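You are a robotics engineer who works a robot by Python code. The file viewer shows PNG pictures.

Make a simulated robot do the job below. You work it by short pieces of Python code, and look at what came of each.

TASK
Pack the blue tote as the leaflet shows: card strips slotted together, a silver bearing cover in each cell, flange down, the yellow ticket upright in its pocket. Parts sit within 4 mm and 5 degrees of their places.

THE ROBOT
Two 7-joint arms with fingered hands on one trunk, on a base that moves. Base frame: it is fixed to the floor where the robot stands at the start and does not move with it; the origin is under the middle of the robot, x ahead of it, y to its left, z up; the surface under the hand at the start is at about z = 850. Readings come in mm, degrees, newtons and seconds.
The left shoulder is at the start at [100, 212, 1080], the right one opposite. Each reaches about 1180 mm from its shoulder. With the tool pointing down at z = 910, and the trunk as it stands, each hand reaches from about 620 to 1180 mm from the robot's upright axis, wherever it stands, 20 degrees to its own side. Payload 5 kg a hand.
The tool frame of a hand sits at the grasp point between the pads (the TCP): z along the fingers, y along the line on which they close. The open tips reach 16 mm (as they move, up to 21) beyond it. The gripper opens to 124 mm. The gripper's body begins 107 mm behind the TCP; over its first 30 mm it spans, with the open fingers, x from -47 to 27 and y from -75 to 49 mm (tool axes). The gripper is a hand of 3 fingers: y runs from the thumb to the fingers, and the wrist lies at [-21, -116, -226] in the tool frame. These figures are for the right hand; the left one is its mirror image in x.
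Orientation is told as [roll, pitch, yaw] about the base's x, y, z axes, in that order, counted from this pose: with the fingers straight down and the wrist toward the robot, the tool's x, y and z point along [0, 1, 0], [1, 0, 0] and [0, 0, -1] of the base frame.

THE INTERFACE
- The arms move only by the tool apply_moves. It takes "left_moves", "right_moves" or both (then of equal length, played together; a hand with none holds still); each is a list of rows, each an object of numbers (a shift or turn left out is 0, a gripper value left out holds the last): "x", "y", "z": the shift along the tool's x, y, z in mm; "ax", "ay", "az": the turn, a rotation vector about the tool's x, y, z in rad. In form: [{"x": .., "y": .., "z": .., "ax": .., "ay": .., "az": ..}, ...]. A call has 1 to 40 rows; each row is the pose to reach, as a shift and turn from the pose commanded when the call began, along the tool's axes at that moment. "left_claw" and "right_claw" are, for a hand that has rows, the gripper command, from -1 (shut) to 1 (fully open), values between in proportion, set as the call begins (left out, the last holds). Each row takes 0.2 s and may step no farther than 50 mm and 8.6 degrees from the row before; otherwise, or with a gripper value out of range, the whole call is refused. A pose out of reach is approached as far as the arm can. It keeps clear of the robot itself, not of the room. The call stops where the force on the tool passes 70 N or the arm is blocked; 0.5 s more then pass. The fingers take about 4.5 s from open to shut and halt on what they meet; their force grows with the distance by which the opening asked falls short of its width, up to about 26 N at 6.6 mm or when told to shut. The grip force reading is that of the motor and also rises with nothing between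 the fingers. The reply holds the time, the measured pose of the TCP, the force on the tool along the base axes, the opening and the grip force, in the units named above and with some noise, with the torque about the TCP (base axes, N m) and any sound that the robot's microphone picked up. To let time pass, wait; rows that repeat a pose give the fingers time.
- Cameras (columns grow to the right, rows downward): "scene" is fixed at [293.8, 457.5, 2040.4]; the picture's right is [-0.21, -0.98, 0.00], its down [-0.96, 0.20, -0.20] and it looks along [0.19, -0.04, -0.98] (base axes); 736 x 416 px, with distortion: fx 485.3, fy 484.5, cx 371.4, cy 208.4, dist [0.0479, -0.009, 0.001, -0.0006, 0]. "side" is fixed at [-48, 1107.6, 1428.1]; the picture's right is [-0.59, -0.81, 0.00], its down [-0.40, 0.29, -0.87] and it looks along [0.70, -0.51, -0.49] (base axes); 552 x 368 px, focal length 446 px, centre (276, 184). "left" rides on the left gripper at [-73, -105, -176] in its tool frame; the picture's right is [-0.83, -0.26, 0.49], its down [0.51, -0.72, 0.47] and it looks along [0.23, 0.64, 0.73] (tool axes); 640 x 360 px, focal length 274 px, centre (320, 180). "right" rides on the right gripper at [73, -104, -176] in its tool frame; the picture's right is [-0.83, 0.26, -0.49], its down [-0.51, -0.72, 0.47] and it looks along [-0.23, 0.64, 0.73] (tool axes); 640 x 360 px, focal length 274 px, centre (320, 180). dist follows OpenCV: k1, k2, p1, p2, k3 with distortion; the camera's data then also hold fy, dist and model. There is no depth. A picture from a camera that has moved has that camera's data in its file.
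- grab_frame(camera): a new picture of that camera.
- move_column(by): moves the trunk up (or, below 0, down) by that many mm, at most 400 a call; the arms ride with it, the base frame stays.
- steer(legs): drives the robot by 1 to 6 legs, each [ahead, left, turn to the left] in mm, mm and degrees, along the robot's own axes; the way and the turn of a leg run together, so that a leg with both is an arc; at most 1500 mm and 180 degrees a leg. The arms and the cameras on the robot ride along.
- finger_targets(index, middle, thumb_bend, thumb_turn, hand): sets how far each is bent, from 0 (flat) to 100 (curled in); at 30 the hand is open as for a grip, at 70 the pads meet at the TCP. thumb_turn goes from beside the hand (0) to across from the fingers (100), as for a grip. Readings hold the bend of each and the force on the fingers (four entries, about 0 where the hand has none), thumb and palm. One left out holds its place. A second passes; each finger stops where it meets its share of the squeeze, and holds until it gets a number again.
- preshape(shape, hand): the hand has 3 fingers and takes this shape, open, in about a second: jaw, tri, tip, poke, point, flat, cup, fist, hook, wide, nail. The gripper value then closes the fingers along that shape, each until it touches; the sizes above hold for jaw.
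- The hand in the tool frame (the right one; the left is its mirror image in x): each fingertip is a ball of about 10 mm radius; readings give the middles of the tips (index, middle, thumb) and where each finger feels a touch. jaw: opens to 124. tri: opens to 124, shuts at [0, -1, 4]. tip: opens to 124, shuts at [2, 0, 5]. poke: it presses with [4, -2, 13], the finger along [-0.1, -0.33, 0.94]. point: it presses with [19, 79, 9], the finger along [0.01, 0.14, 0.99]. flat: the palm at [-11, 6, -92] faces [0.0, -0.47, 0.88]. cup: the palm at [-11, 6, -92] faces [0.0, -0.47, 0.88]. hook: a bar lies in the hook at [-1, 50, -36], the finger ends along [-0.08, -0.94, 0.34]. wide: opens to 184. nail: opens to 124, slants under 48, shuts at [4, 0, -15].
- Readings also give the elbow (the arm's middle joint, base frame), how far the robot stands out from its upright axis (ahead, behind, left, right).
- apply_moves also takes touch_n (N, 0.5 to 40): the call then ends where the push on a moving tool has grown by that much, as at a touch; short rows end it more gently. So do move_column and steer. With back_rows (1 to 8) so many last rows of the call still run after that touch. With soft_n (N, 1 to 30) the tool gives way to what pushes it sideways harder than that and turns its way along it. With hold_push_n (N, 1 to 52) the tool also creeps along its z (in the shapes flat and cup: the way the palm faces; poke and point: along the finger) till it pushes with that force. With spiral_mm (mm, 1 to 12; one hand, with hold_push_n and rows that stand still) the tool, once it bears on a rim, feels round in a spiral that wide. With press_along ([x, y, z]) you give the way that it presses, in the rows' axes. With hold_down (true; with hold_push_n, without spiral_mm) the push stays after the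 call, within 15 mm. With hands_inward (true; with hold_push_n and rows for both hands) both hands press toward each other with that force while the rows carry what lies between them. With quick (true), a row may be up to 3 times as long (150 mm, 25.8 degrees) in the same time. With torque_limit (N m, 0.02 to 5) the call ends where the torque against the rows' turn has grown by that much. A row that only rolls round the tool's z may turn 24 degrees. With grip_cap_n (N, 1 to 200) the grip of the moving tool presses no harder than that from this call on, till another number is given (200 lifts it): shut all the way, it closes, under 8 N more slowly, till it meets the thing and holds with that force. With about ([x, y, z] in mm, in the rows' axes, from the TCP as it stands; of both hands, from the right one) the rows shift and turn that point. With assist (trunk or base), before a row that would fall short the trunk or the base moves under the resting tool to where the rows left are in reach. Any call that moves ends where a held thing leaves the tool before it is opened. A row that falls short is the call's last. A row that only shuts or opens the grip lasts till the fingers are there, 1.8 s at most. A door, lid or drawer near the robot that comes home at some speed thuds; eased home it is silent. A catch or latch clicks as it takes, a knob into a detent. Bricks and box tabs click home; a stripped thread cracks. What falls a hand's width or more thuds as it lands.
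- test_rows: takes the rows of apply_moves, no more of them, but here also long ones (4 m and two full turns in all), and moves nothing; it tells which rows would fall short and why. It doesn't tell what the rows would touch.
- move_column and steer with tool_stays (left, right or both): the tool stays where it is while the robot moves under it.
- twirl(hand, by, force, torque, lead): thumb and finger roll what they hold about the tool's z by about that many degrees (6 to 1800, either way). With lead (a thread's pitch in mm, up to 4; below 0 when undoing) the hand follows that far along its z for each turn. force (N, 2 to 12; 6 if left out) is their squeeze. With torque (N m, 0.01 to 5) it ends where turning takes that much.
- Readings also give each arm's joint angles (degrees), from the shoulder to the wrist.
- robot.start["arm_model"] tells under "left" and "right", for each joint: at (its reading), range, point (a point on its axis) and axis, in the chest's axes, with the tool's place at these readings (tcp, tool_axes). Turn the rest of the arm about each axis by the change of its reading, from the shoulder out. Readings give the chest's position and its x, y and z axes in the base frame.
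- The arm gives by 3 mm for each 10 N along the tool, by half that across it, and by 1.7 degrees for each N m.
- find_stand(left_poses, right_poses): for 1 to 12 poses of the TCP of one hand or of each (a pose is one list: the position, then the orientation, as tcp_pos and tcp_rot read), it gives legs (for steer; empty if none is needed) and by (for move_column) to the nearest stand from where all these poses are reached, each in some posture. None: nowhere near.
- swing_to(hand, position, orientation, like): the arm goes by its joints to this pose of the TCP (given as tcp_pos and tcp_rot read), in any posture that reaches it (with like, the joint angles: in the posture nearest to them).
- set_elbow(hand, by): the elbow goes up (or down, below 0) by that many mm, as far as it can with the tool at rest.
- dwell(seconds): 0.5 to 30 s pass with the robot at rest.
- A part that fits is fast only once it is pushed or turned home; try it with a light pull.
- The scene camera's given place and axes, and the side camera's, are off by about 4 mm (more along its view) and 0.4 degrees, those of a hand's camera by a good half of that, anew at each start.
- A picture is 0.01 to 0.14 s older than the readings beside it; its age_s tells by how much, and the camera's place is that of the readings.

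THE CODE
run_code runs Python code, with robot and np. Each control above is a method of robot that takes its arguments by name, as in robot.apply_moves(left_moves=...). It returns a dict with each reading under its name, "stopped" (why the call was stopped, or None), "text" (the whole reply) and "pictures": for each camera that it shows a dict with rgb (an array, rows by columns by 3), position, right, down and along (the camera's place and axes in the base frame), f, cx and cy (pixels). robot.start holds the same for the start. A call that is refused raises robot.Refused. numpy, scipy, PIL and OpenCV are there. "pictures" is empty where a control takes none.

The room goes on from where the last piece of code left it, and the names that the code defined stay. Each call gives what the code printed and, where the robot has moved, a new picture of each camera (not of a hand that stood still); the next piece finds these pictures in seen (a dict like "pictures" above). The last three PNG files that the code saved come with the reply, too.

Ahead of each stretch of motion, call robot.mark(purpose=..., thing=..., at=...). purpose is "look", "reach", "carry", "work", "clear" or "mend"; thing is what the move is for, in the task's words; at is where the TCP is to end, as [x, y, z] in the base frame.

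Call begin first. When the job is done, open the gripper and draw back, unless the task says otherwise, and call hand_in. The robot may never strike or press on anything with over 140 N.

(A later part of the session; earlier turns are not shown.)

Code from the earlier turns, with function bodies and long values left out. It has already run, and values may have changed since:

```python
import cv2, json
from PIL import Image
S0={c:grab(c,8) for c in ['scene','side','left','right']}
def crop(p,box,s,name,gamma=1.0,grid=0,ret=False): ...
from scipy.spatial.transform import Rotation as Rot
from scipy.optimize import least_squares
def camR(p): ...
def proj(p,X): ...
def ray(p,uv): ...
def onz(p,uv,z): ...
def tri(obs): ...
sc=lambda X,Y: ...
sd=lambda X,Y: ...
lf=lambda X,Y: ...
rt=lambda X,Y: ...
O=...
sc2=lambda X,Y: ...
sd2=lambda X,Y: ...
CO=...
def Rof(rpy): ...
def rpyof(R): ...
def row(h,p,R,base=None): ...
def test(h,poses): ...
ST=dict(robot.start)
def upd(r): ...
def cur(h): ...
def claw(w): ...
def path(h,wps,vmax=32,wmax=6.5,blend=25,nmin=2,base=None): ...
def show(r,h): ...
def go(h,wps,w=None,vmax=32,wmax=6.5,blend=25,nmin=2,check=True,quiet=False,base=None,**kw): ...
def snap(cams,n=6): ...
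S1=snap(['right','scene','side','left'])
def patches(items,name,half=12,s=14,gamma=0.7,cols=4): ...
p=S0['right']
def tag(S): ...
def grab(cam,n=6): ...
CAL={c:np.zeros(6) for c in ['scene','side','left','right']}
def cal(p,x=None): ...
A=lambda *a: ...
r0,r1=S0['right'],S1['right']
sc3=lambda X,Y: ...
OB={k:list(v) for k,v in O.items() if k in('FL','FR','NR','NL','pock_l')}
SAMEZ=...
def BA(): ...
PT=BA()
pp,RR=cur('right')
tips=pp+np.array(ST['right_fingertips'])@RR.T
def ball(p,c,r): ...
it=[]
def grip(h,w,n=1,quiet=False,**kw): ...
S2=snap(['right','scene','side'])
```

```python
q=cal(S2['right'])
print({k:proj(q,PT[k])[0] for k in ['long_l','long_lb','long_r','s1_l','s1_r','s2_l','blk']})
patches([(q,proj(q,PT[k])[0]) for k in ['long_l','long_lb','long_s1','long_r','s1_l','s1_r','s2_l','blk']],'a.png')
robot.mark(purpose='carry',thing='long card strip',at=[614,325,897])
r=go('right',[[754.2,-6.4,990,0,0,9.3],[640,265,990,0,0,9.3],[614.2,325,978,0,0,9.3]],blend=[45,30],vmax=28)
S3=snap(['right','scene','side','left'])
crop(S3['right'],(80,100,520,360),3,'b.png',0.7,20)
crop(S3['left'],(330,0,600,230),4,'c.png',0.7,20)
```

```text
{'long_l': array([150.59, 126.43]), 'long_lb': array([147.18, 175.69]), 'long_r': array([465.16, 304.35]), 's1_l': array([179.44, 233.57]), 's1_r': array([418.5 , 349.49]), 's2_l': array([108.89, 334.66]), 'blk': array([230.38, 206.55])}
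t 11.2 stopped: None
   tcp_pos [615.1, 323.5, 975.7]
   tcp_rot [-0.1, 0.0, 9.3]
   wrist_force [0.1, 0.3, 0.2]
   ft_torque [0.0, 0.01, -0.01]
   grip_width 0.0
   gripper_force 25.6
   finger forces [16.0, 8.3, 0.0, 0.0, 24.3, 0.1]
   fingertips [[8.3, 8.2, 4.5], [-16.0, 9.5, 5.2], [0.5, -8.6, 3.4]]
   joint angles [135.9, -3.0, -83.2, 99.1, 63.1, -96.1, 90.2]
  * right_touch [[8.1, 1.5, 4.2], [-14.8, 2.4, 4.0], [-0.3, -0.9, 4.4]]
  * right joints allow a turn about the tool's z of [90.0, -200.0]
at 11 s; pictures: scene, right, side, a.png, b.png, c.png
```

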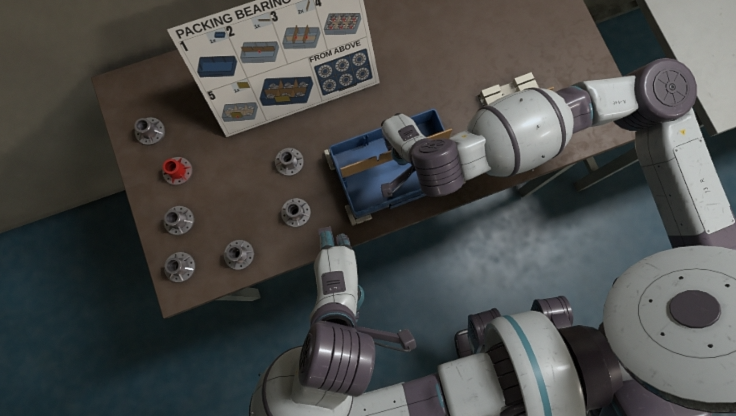

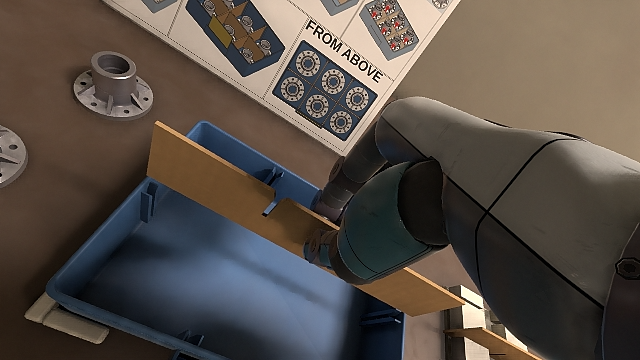

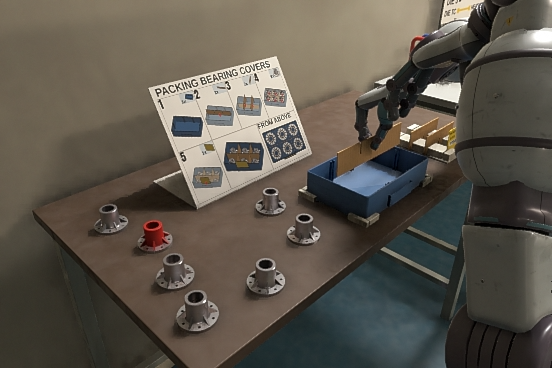

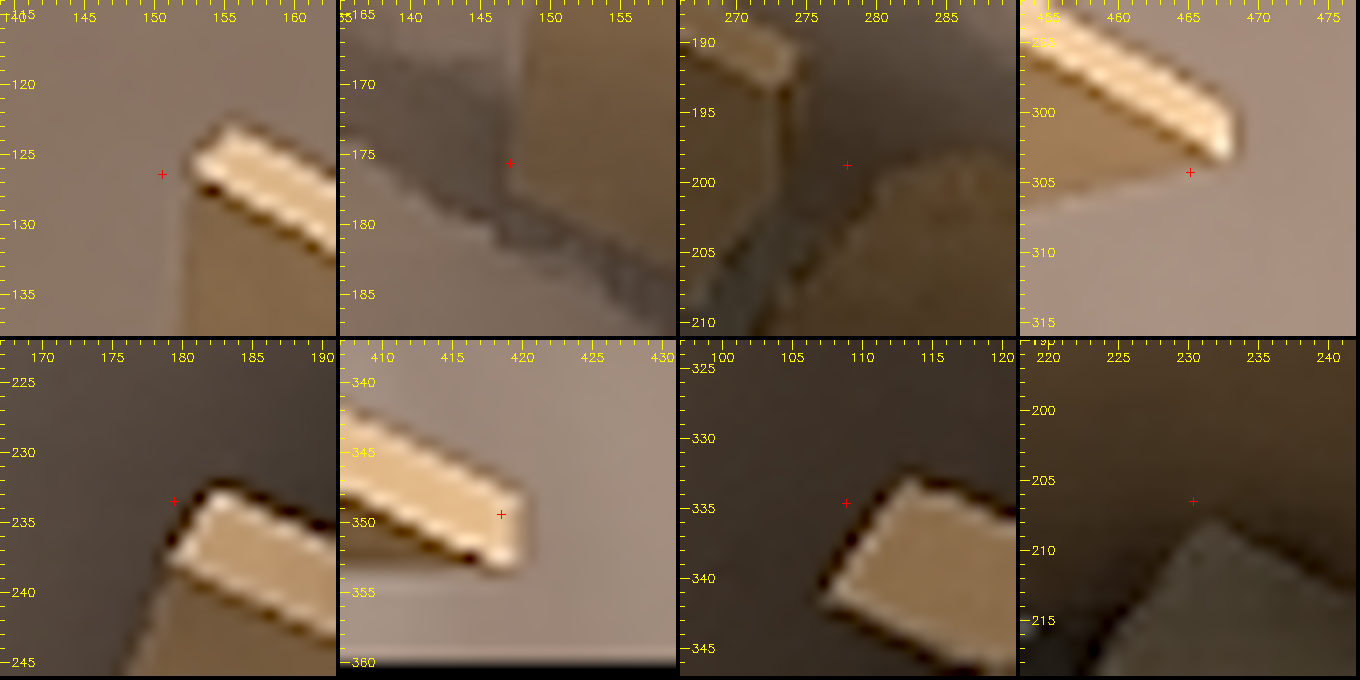

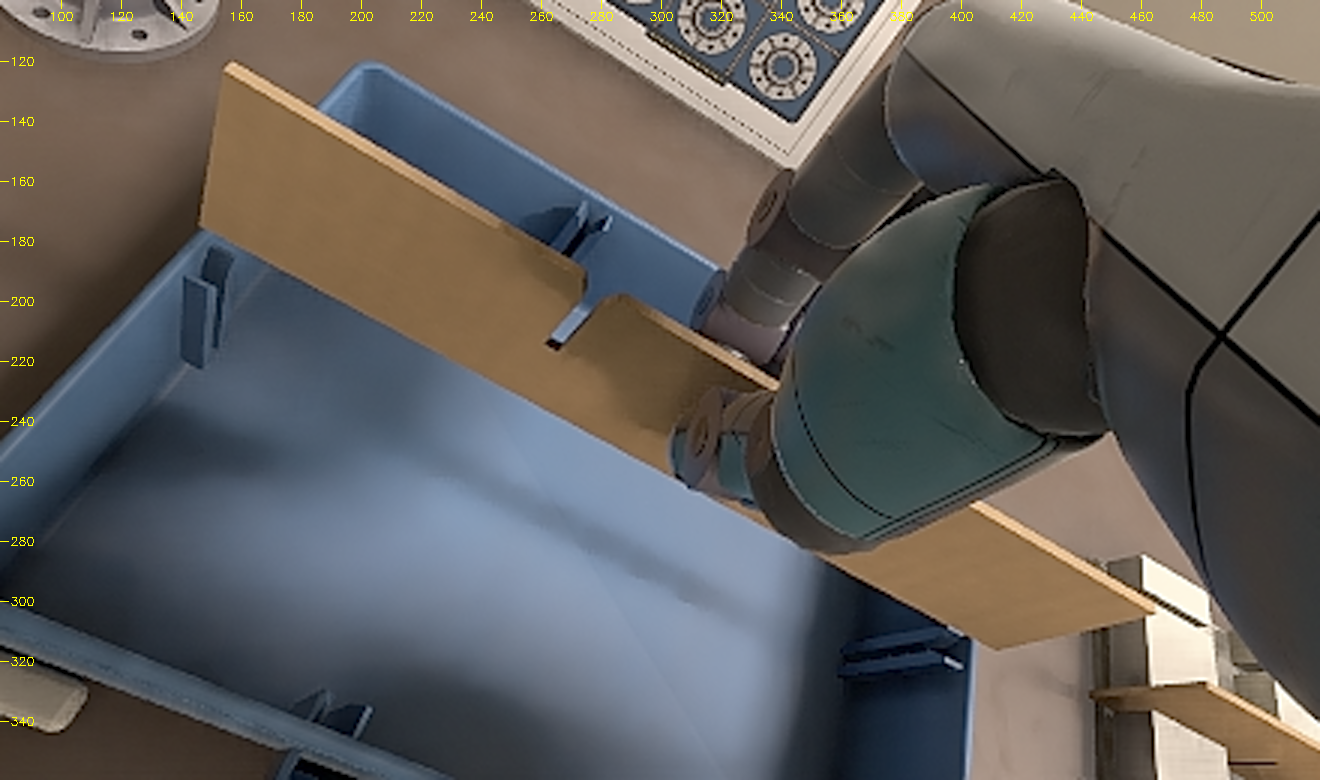

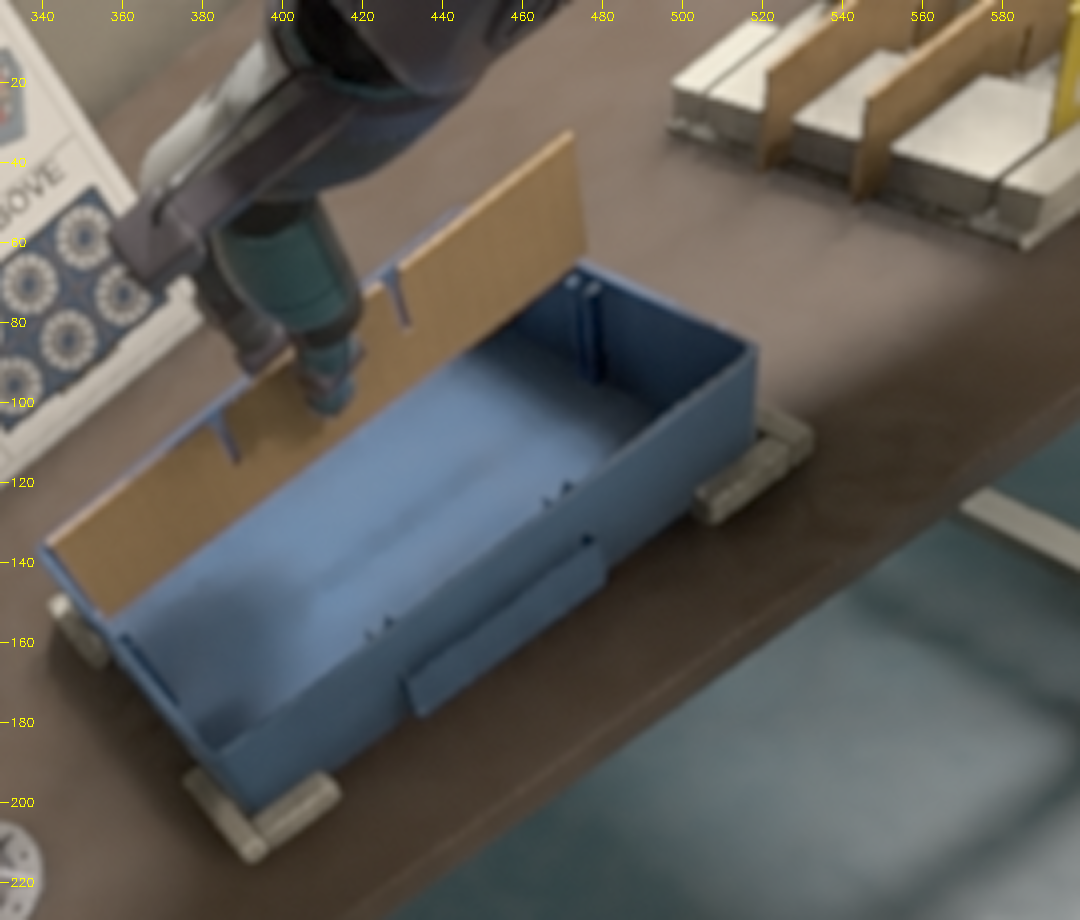

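```python
from scipy.ndimage import map_coordinates
def Rz(a): return Rot.from_euler('z',a,degrees=True).as_matrix()
def overlay(p,segs,box,s,name,gamma=0.7,pts=None,ret=False):
    c=crop(p,box,s,None,gamma,10,True)
    for sg in segs:
        q=((proj(p,sg)-box[:2])*s*16).astype(np.int32); cv2.polylines(c,[q],False,(255,0,0),1,cv2.LINE_AA,4)
    if pts is not None:
        for u in pts: cv2.circle(c,tuple(((u-box[:2])*s).astype(int).tolist()),1,(0,255,0),-1)
    if ret: return c
    Image.fromarray(c).save(name)
def edgepts(p,a,b,t0=0.05,t1=0.95,rng=2.0,step=2.0,thr=4,pol=0):
    ua,ub=proj(p,[a+(b-a)*t0,a+(b-a)*t1]); L=np.linalg.norm(ub-ua)
    n=max(2,int(L/step)); ts=np.linspace(t0,t1,n); U=proj(p,a+(b-a)*ts[:,None])
    d=(ub-ua)/L; nr=np.array([-d[1],d[0]]); o=np.arange(-rng-0.5,rng+0.51,0.125); out=[]
    for t,u in zip(ts,U):
        if not(2<u[0]<p['f32'].shape[1]-2 and 2<u[1]<p['f32'].shape[0]-2): continue
        pr=0
        for e in(-1,0,1):
            q=u+o[:,None]*nr+e*d-0.5
            pr=pr+np.stack([map_coordinates(p['f32'][:,:,c],[q[:,1],q[:,0]],order=1) for c in range(3)],1)/3
        dv=pr[8:]-pr[:-8]; g=np.linalg.norm(dv,axis=1); oo=o[4:-4]
        if pol: g=g*(np.sign(dv.sum(1))==pol)
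        i=np.argmax(g)
        if g[i]<thr or i==0 or i==len(g)-1: continue
        w=np.clip(g-0.7*g[i],0,None)*(np.abs(oo-oo[i])<1.0); out.append((t,u+nr*(w@oo/w.sum()),nr))
    return out
TP=dict(cx=614.2,cy=323.8,yaw=9.3,a=90.5,b=139,t=3,zt=917.4,zf=852)
def T2W(T,P): return np.atleast_2d(np.array(P,float))@Rz(T['yaw']).T+[T['cx'],T['cy'],0]
def W2T(T,P): return (np.array(P,float)-[T['cx'],T['cy'],0])@Rz(T['yaw'])
def tote_edges(T):
    E={}
    for nm,a,b,z in [('o',T['a'],T['b'],T['zt']),('i',T['a']-T['t'],T['b']-T['t'],T['zt']),('f',T['a']-T['t'],T['b']-T['t'],T['zf'])]:
        E[nm+'F']=T2W(T,[[a,b,z],[a,-b,z]]);E[nm+'N']=T2W(T,[[-a,b,z],[-a,-b,z]])
        E[nm+'L']=T2W(T,[[-a,b,z],[a,b,z]]);E[nm+'R']=T2W(T,[[-a,-b,z],[a,-b,z]])
    return E
def strip_R(Q): return Rz(Q['syaw'])@Rot.from_euler('xy',[Q['sroll'],Q['stilt']],degrees=True).as_matrix()
def S2W(Q,P): return np.atleast_2d(np.array(P,float))@strip_R(Q).T+[Q['sx'],Q['sy'],Q['sz']]
def strip_edges(Q):
    l,H,t=Q['L']/2,Q['H'],Q['th']/2; E={}
    for nm,x in(('n',-t),('f',t)):
        E['sT'+nm]=S2W(Q,[[x,l,0],[x,-l,0]]);E['sB'+nm]=S2W(Q,[[x,l,-H],[x,-l,-H]])
        E['sL'+nm]=S2W(Q,[[x,l,0],[x,l,-H]]);E['sR'+nm]=S2W(Q,[[x,-l,0],[x,-l,-H]])
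    return E
SP=dict(sx=616.8,sy=321.6,sz=990.5,syaw=9.3,sroll=0.4,stilt=2.5,L=271,H=58,th=3)
for c,box,s,n in [('right',(30,100,490,360),3,'a.png'),('side',(295,105,445,230),8,'b.png'),('scene',(315,95,475,230),8,'c.png')]:
    overlay(cal(S3[c]),list(tote_edges(TP).values())+list(strip_edges(SP).values()),box,s,n)
```

```text
at 11 s; pictures: a.png, b.png, c.png
```

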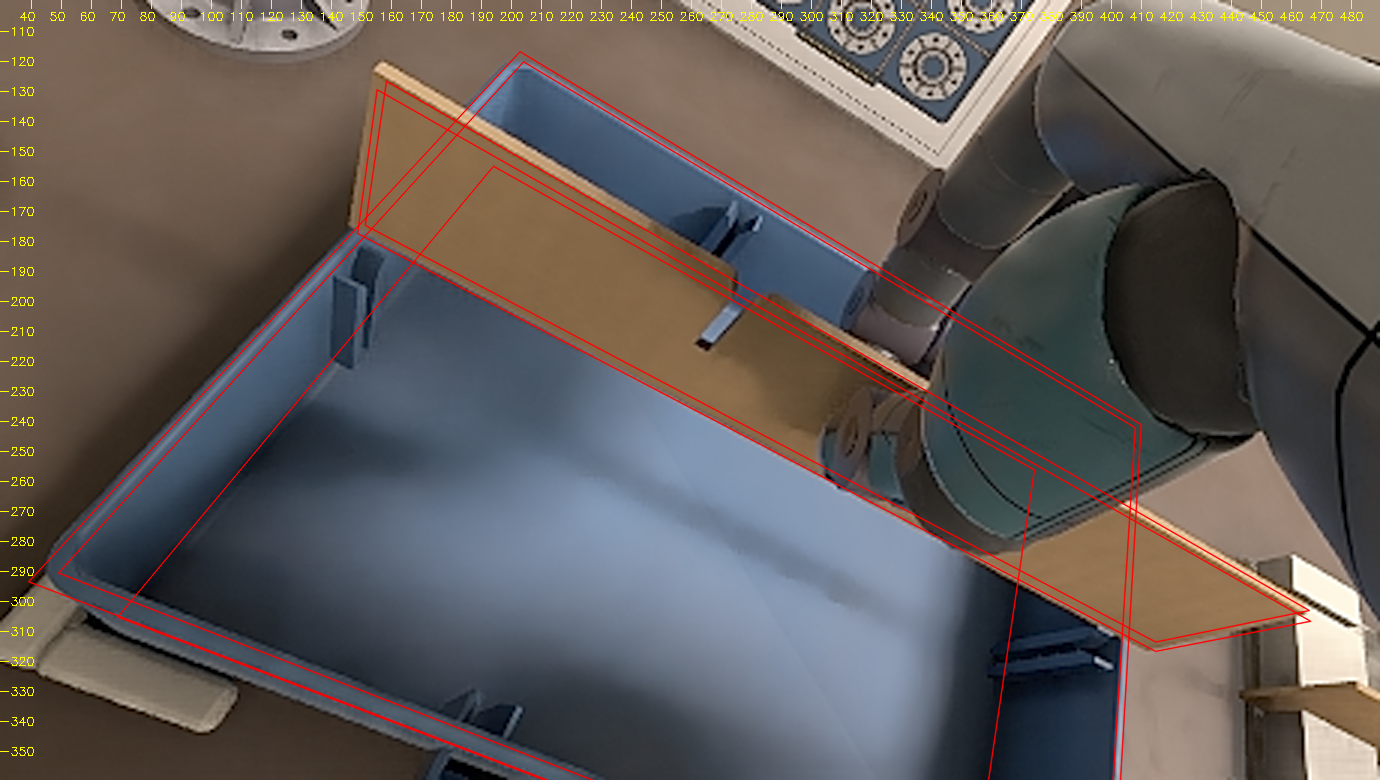

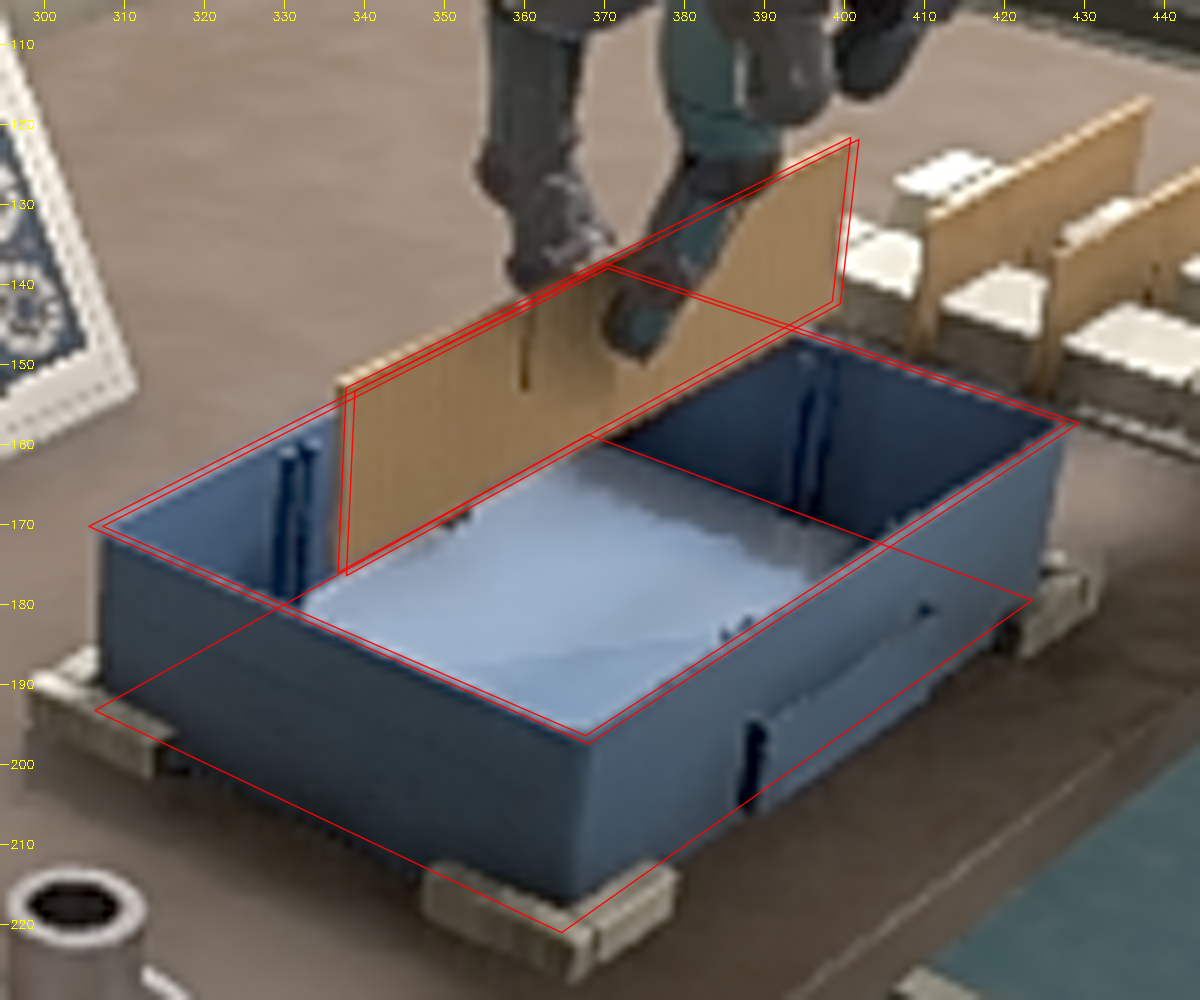

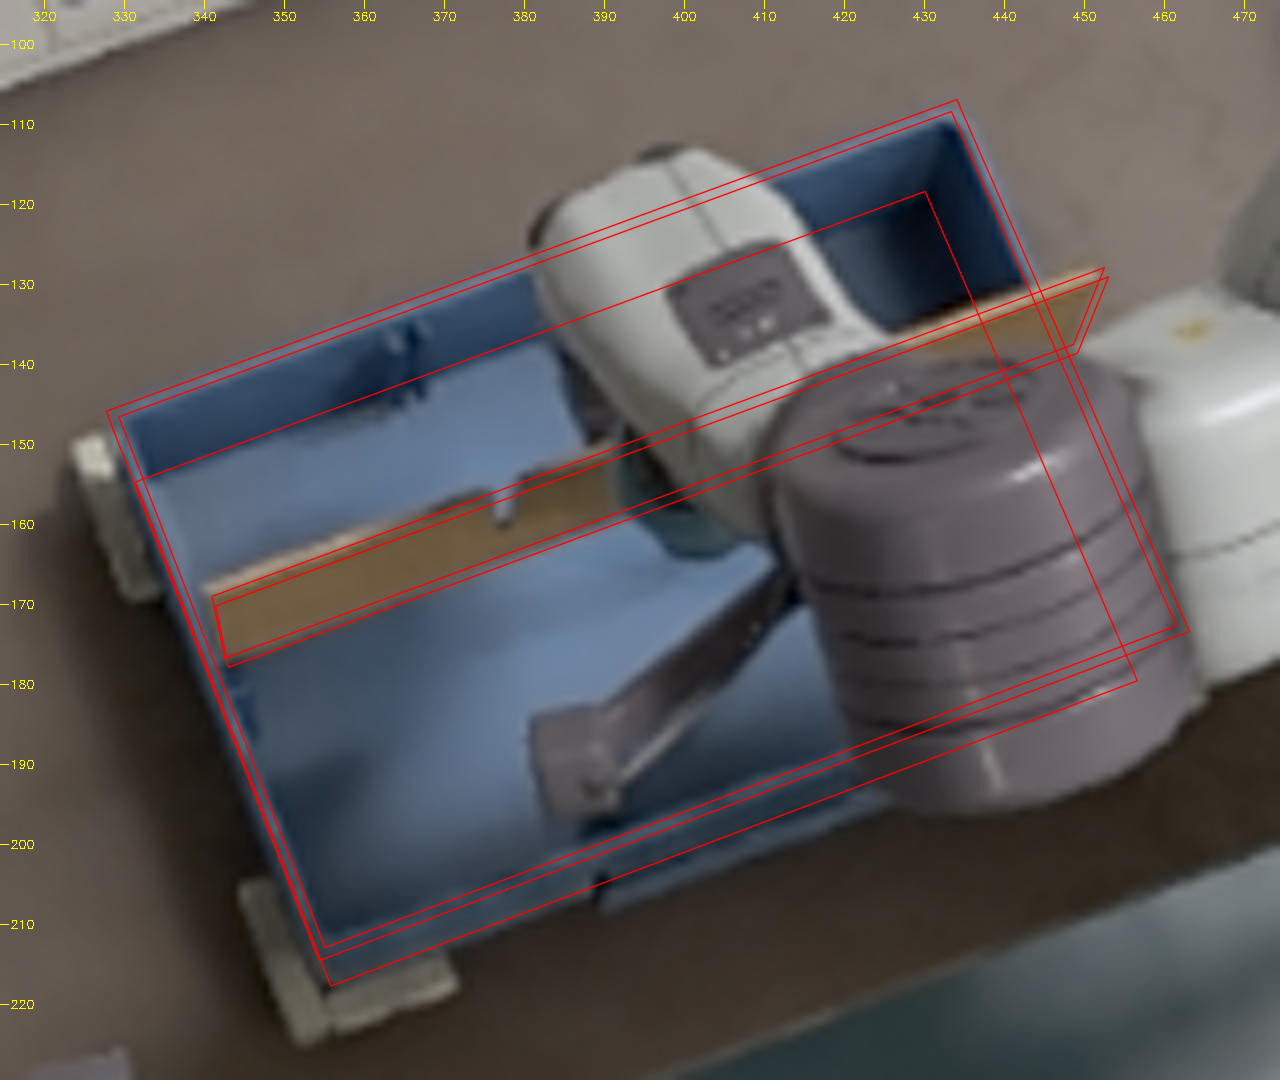

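```python
p=S3['right']
patches([(p,(155.5,122)),(p,(145.8,175)),(p,(464.5,302.5)),(p,(412,316)),(p,(150,190)),(p,(150,215)),(p,(395,316)),(p,(365,319)),(p,(277,173)),(p,(194,337)),(p,(344,156)),(p,(180,352))],'a.png',gamma=0.55)
p=S3['left']
patches([(p,(341,135)),(p,(356,153.5)),(p,(472,33)),(p,(476,63.5)),(p,(388.5,115)),(p,(431,81)),(p,(476,72)),(p,(424,157)),(S3['side'],(336.5,151.5)),(S3['side'],(337,176)),(S3['side'],(401,121.5)),(S3['side'],(399,143))],'b.png',gamma=0.55)
crop(S3['right'],(0,30,180,200),6,'c.png',0.7,10)
```

```text
at 11 s; pictures: a.png, b.png, c.png
```

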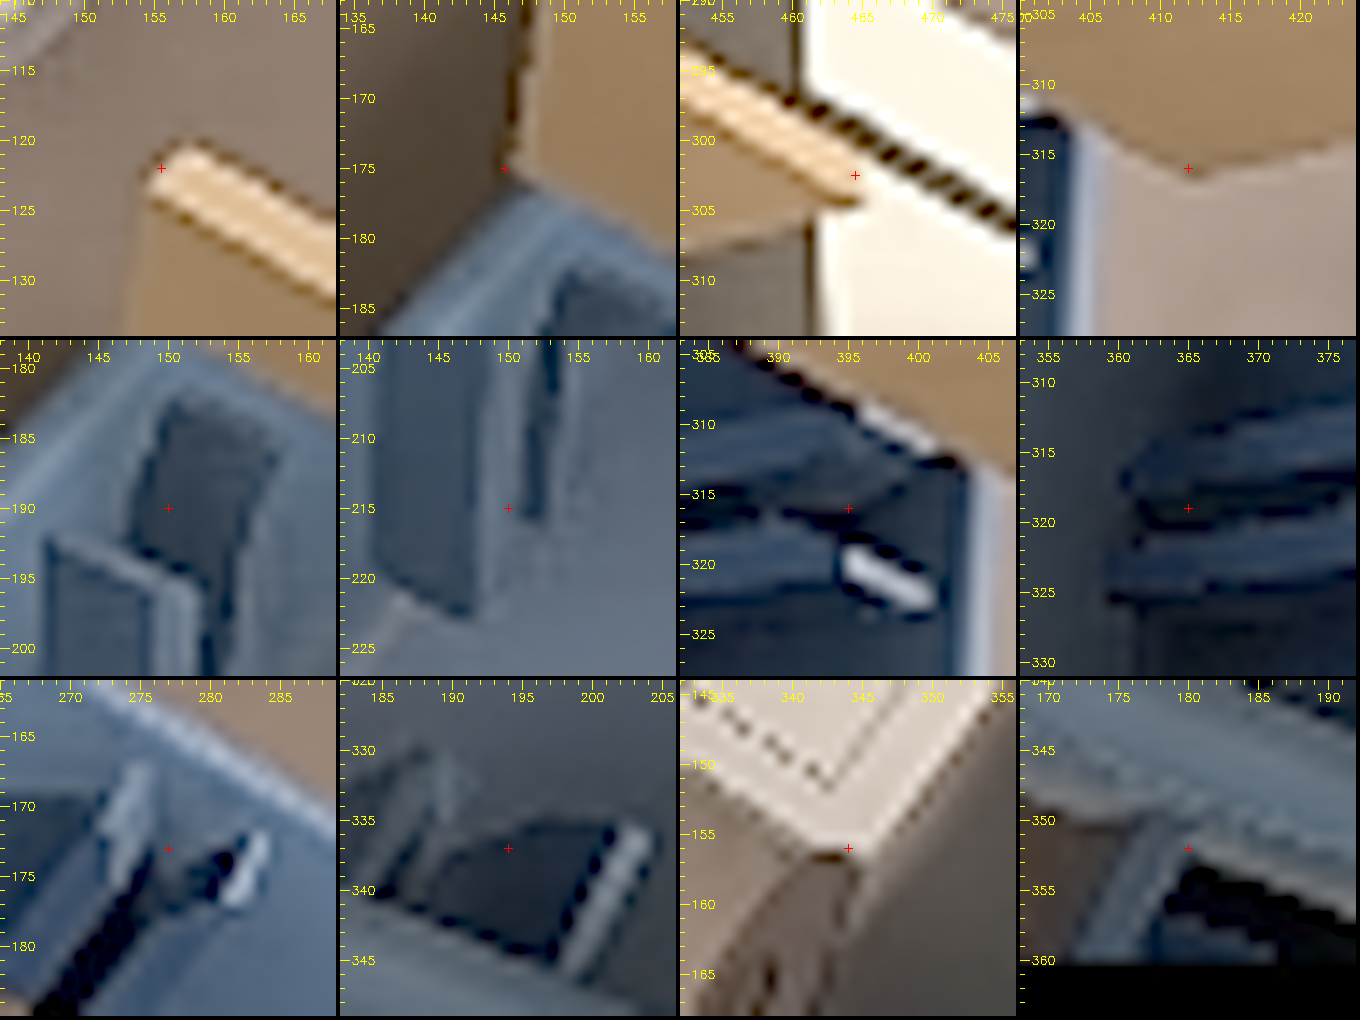

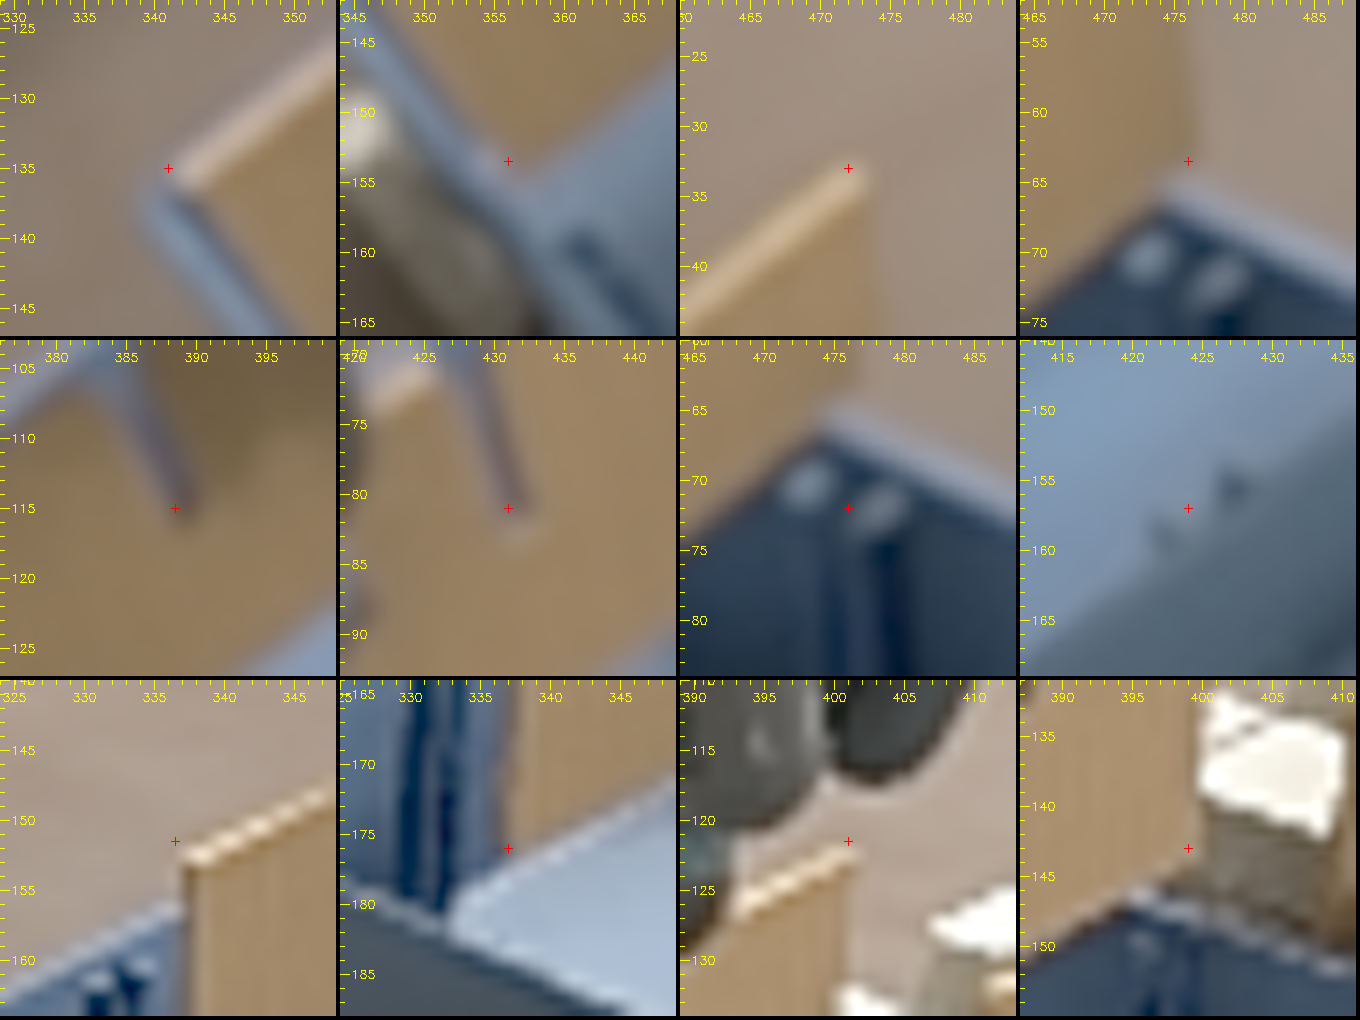

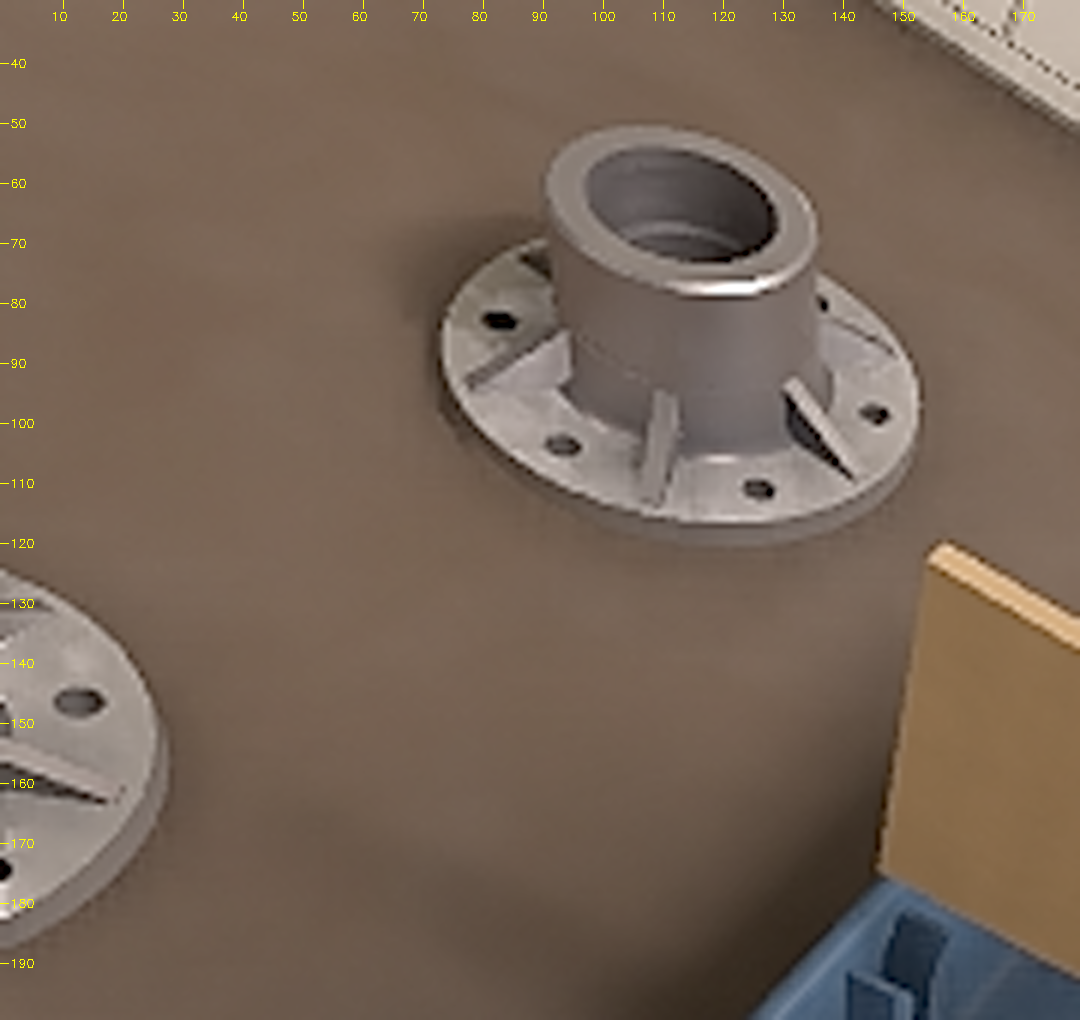

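```python
r2,r3=S2['right'],S3['right']
OB['s1_l'].append((r2,A(180.5,235)));OB['s1_r'].append((r2,A(420,350.8)));OB['s2_l'].append((r2,A(110.3,337)));OB['blk'].append((r2,A(231.6,207.7)))
OB['ctA'].append((r3,A(113.3,63.4)))
for k in('FL','FR','NR','NL'): OB.pop(k,None)
SAMEZ=[g for g in SAMEZ if 'FL' not in g]
SG={'scene':[2.5,2.5,4,.25,.25,.25],'side':[2.5,2.5,4,.25,.25,.25],'left':[1.4,1.4,2,.15,.15,.15],'right':[1.4,1.4,2,.15,.15,.15]}
DEV={}
def calp(p): return cal(p,CAL[p['name']]+DEV.get(id(p),0))
def fit(M,free,pobs,eobs,edgefn,prior={},cams=(),devs=(),useOB=False,iters=3,rngs=(2,1.5,1.2),devsig=(.5,.5,.5,.06,.06,.06),verbose=True):
    "pobs: (pic, fn(M)->xyz, uv, sigma); eobs: (pic, edge name, t0, t1[,pol])"
    keys=list(OB) if useOB else []
    for it in range(iters if eobs else 1):
        E=edgefn(M) if eobs else {}; EP=[]
        for e in eobs:
            p,nm,t0,t1=e[:4]; o=edgepts(calp(p),*E[nm],t0,t1,rng=rngs[it],pol=e[4] if len(e)>4 else 0)
            if len(o)>1: EP.append((p,nm,np.array([a[0] for a in o]),np.array([a[1] for a in o]),np.array([a[2] for a in o])))
        x0=np.concatenate([[M[k] for k in free]]+[CAL[c] for c in cams]+[DEV.get(id(p),np.zeros(6)) for p in devs]+[PT[k] for k in keys])
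        def unpack(x):
            m=dict(M); m.update(zip(free,x)); i=len(free); C=dict(CAL); D=dict(DEV)
            for c in cams: C[c]=x[i:i+6]; i+=6
            for p in devs: D[id(p)]=x[i:i+6]; i+=6
            return m,C,D,dict(zip(keys,x[i:].reshape(-1,3)))
        def f(x,rep=False):
            m,C,D,X=unpack(x); cache={}
            def cp(p):
                if id(p) not in cache: cache[id(p)]=cal(p,C[p['name']]+D.get(id(p),0))
                return cache[id(p)]
            res=[C[c]/SG[c] for c in cams]+[D[id(p)]/devsig for p in devs]+[[(m[k]-v[0])/v[1]] for k,v in prior.items()]
            for p,fn,uv,s in pobs:
                e=proj(cp(p),fn(m))[0]-uv; res.append(e/s)
                if rep: print('  pt',p['name'],uv,e)
            if EP: E=edgefn(m)
            for p,nm,t,U,N in EP:
                a,b=E[nm]; e=((proj(cp(p),a+(b-a)*t[:,None])-U)*N).sum(1); res.append(e/0.3*np.sqrt(min(1,3/len(t))))
                if rep: print('  edge',p['name'],nm,len(t),'%.2f %.2f'%(e.mean(),e.std()))
            G={}
            for k in keys:
                for p,uv in OB[k]:
                    g=G.setdefault(id(p),[p,[],[]]); g[1].append(X[k]); g[2].append(uv)
            for p,Xs,uvs in G.values(): res.append((proj(cp(p),Xs)-uvs).ravel()/0.4)
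            if keys:
                for g in SAMEZ:
                    z=np.array([X[k][2] for k in g]); res.append((z-z.mean())/0.2)
            return np.concatenate(res)
        s=least_squares(f,x0,loss='soft_l1',max_nfev=25)
        m,C,D,X=unpack(s.x); M.update(m); CAL.update(C); DEV.update(D); PT.update(X)
    if verbose: f(s.x,True)
    sd_=np.sqrt(np.diag(np.linalg.pinv(s.jac.T@s.jac)))
    print({k:'%.2f+-%.2f'%(M[k],e) for k,e in zip(free,sd_)})
    return M
M=dict(TP); M.update(SP); M.update(g=7,gd=5,zg=912,py=45,zt=915.5,sroll=1,sz=992)
sp=lambda x,y,z:(lambda m:S2W(m,[x*m['th']/2,y*m['L']/2,-z*m['H']]))
gE=lambda side,rib:(lambda m:T2W(m,[rib*m['g'],side*(m['b']-m['t']-m['gd']),m['zg']]))
gS=lambda wall,side,rib,k=1:(lambda m:T2W(m,[wall*(m['a']-m['t']-k*m['gd']),side*m['py']+rib*m['g'],m['zg']]))
l3,d3,c3=S3['left'],S3['side'],S3['scene']
PS=[(r3,sp(0,1,0),A(155.7,121.8),.3),(r3,sp(-1,1,1),A(146.2,174.9),.3),(r3,sp(-1,-1,0),A(465.5,304.2),.5),(r3,sp(-1,-1,1),A(412,316.6),.3),
(l3,sp(0,1,0),A(341.3,135.7),.4),(l3,sp(-1,1,1),A(356.5,154.6),.5),(l3,sp(0,-1,0),A(472.9,33),.4),(l3,sp(-1,-1,1),A(476.9,63.6),.5),
(d3,sp(0,1,0),A(337.2,152.8),.4),(d3,sp(-1,1,1),A(337.5,176),.4),(d3,sp(0,-1,0),A(401.3,122),.4),(d3,sp(-1,-1,1),A(399.5,143),.5),
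(c3,sp(0,1,0),A(340.4,168.75),.4),(c3,sp(0,-1,0),A(453,128.75),.4),(c3,sp(-1,1,1),A(343.5,178),.4)]
PG=[(r3,gE(1,-1),A(146.8,193.8),.4),(r3,gE(1,1),A(155,183),.7),(r3,gE(-1,-1),A(397.9,321),.3),(r3,gE(-1,1),A(398.7,310.1),.5),
(r3,gS(1,1,1),A(274.2,169.7),.5),(r3,gS(1,1,-1),A(282.5,174.5),.3),(r3,gS(-1,1,-1,2),A(203.3,335.3),.5),(r3,gS(-1,1,1,2),A(188.8,329.8),.7),
(r0,gE(-1,1),A(106.7,275.9),.4),(r0,gE(-1,-1),A(101.8,284.8),.5),(r0,gS(1,-1,-1),A(70.6,198.3),.4),(r0,gS(1,-1,1),A(60.5,194.2),.8),
(l3,gE(-1,1),A(473,70.3),.4),(l3,gE(-1,-1),A(478.3,72),.4)]
fr=['cx','cy','yaw','a','b','g','zg','py','sx','sy','sz','syaw','sroll','stilt','L','H']
M=fit(M,fr,PS+PG,[],None,cams=list(CAL),devs=[r0,r1,r2,r3,l3],useOB=True)
print(CAL,DEV.values())
alledges=lambda m:{**tote_edges(m),**strip_edges(m)}
overlay(calp(r3),alledges(M).values(),(30,100,490,360),3,'a.png')
overlay(calp(l3),alledges(M).values(),(330,20,540,220),5,'b.png')
overlay(calp(r0),tote_edges(M).values(),(0,150,200,360),5,'c.png')
```

```text
pt right [155.7 121.8] [ 0.08 -0.07]
  pt right [146.2 174.9] [-0.03 -0.02]
  pt right [465.5 304.2] [-0.04  0.38]
  pt right [412.  316.6] [ 0.09 -0.04]
  pt left [341.3 135.7] [0.57 0.09]
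  pt left [356.5 154.6] [-0.24  1.34]
  pt left [472.9  33. ] [-0.25  0.19]
  pt left [476.9  63.6] [ 0.33 -0.5 ]
  pt side [337.2 152.8] [ 0.38 -0.3 ]
  pt side [337.5 176. ] [-0.09  0.73]
  pt side [401.3 122. ] [-0.2  -0.12]
  pt side [399.5 143. ] [0.08 0.34]
  pt scene [340.4  168.75] [0.47 0.08]
  pt scene [453.   128.75] [-0.6  -0.09]
  pt scene [343.5 178. ] [-0.67 -0.09]
  pt right [146.8 193.8] [-0.69  0.28]
  pt right [155. 183.] [-0.41  1.49]
  pt right [397.9 321. ] [-0.13  0.02]
  pt right [398.7 310.1] [-0.15  0.41]
  pt right [274.2 169.7] [ 0.  -0.4]
  pt right [282.5 174.5] [ 0.11 -0.23]
  pt right [203.3 335.3] [ 0.43 -0.26]
  pt right [188.8 329.8] [ 1.01 -0.36]
  pt right [106.7 275.9] [-0.13  0.12]
  pt right [101.8 284.8] [-0.44  0.16]
  pt right [ 70.6 198.3] [ 0.29 -0.41]
  pt right [ 60.5 194.2] [0.66 0.71]
  pt left [473.   70.3] [ 0.61 -0.35]
  pt left [478.3  72. ] [-0.31  0.03]
{'cx': '614.70+-1.85', 'cy': '323.57+-1.33', 'yaw': '9.28+-0.13', 'a': '90.79+-0.36', 'b': '139.71+-0.45', 'g': '5.24+-0.17', 'zg': '914.06+-2.17', 'py': '45.77+-0.34', 'sx': '619.39+-1.87', 'sy': '324.07+-1.33', 'sz': '991.78+-2.08', 'syaw': '9.02+-0.17', 'sroll': '0.66+-0.22', 'stilt': '3.64+-0.36', 'L': '270.82+-1.22', 'H': '60.04+-0.51'}
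{'scene': array([ 0.87, -0.59, -1.88,  0.06, -0.23,  0.18]), 'side': array([ 0.72,  0.18, -0.29,  0.06, -0.1 ,  0.05]), 'left': array([-0.5 ,  0.75, -1.1 ,  0.04, -0.12,  0.14]), 'right': array([ 0.47,  0.12,  3.94,  0.05, -0.01, -0.15])} dict_values([array([-0.13,  0.15, -0.2 ,  0.02,  0.02,  0.01]), array([ 0.25,  0.24, -0.07,  0.01, -0.02, -0.01]), array([-0.42, -0.44,  0.31, -0.01,  0.01, -0.02]), array([ 0.34, -0.02,  0.11, -0.  , -0.02,  0.  ]), array([ 0.22,  0.1 , -0.06,  0.01, -0.04,  0.01])])
at 11 s; pictures: a.png, b.png, c.png
```

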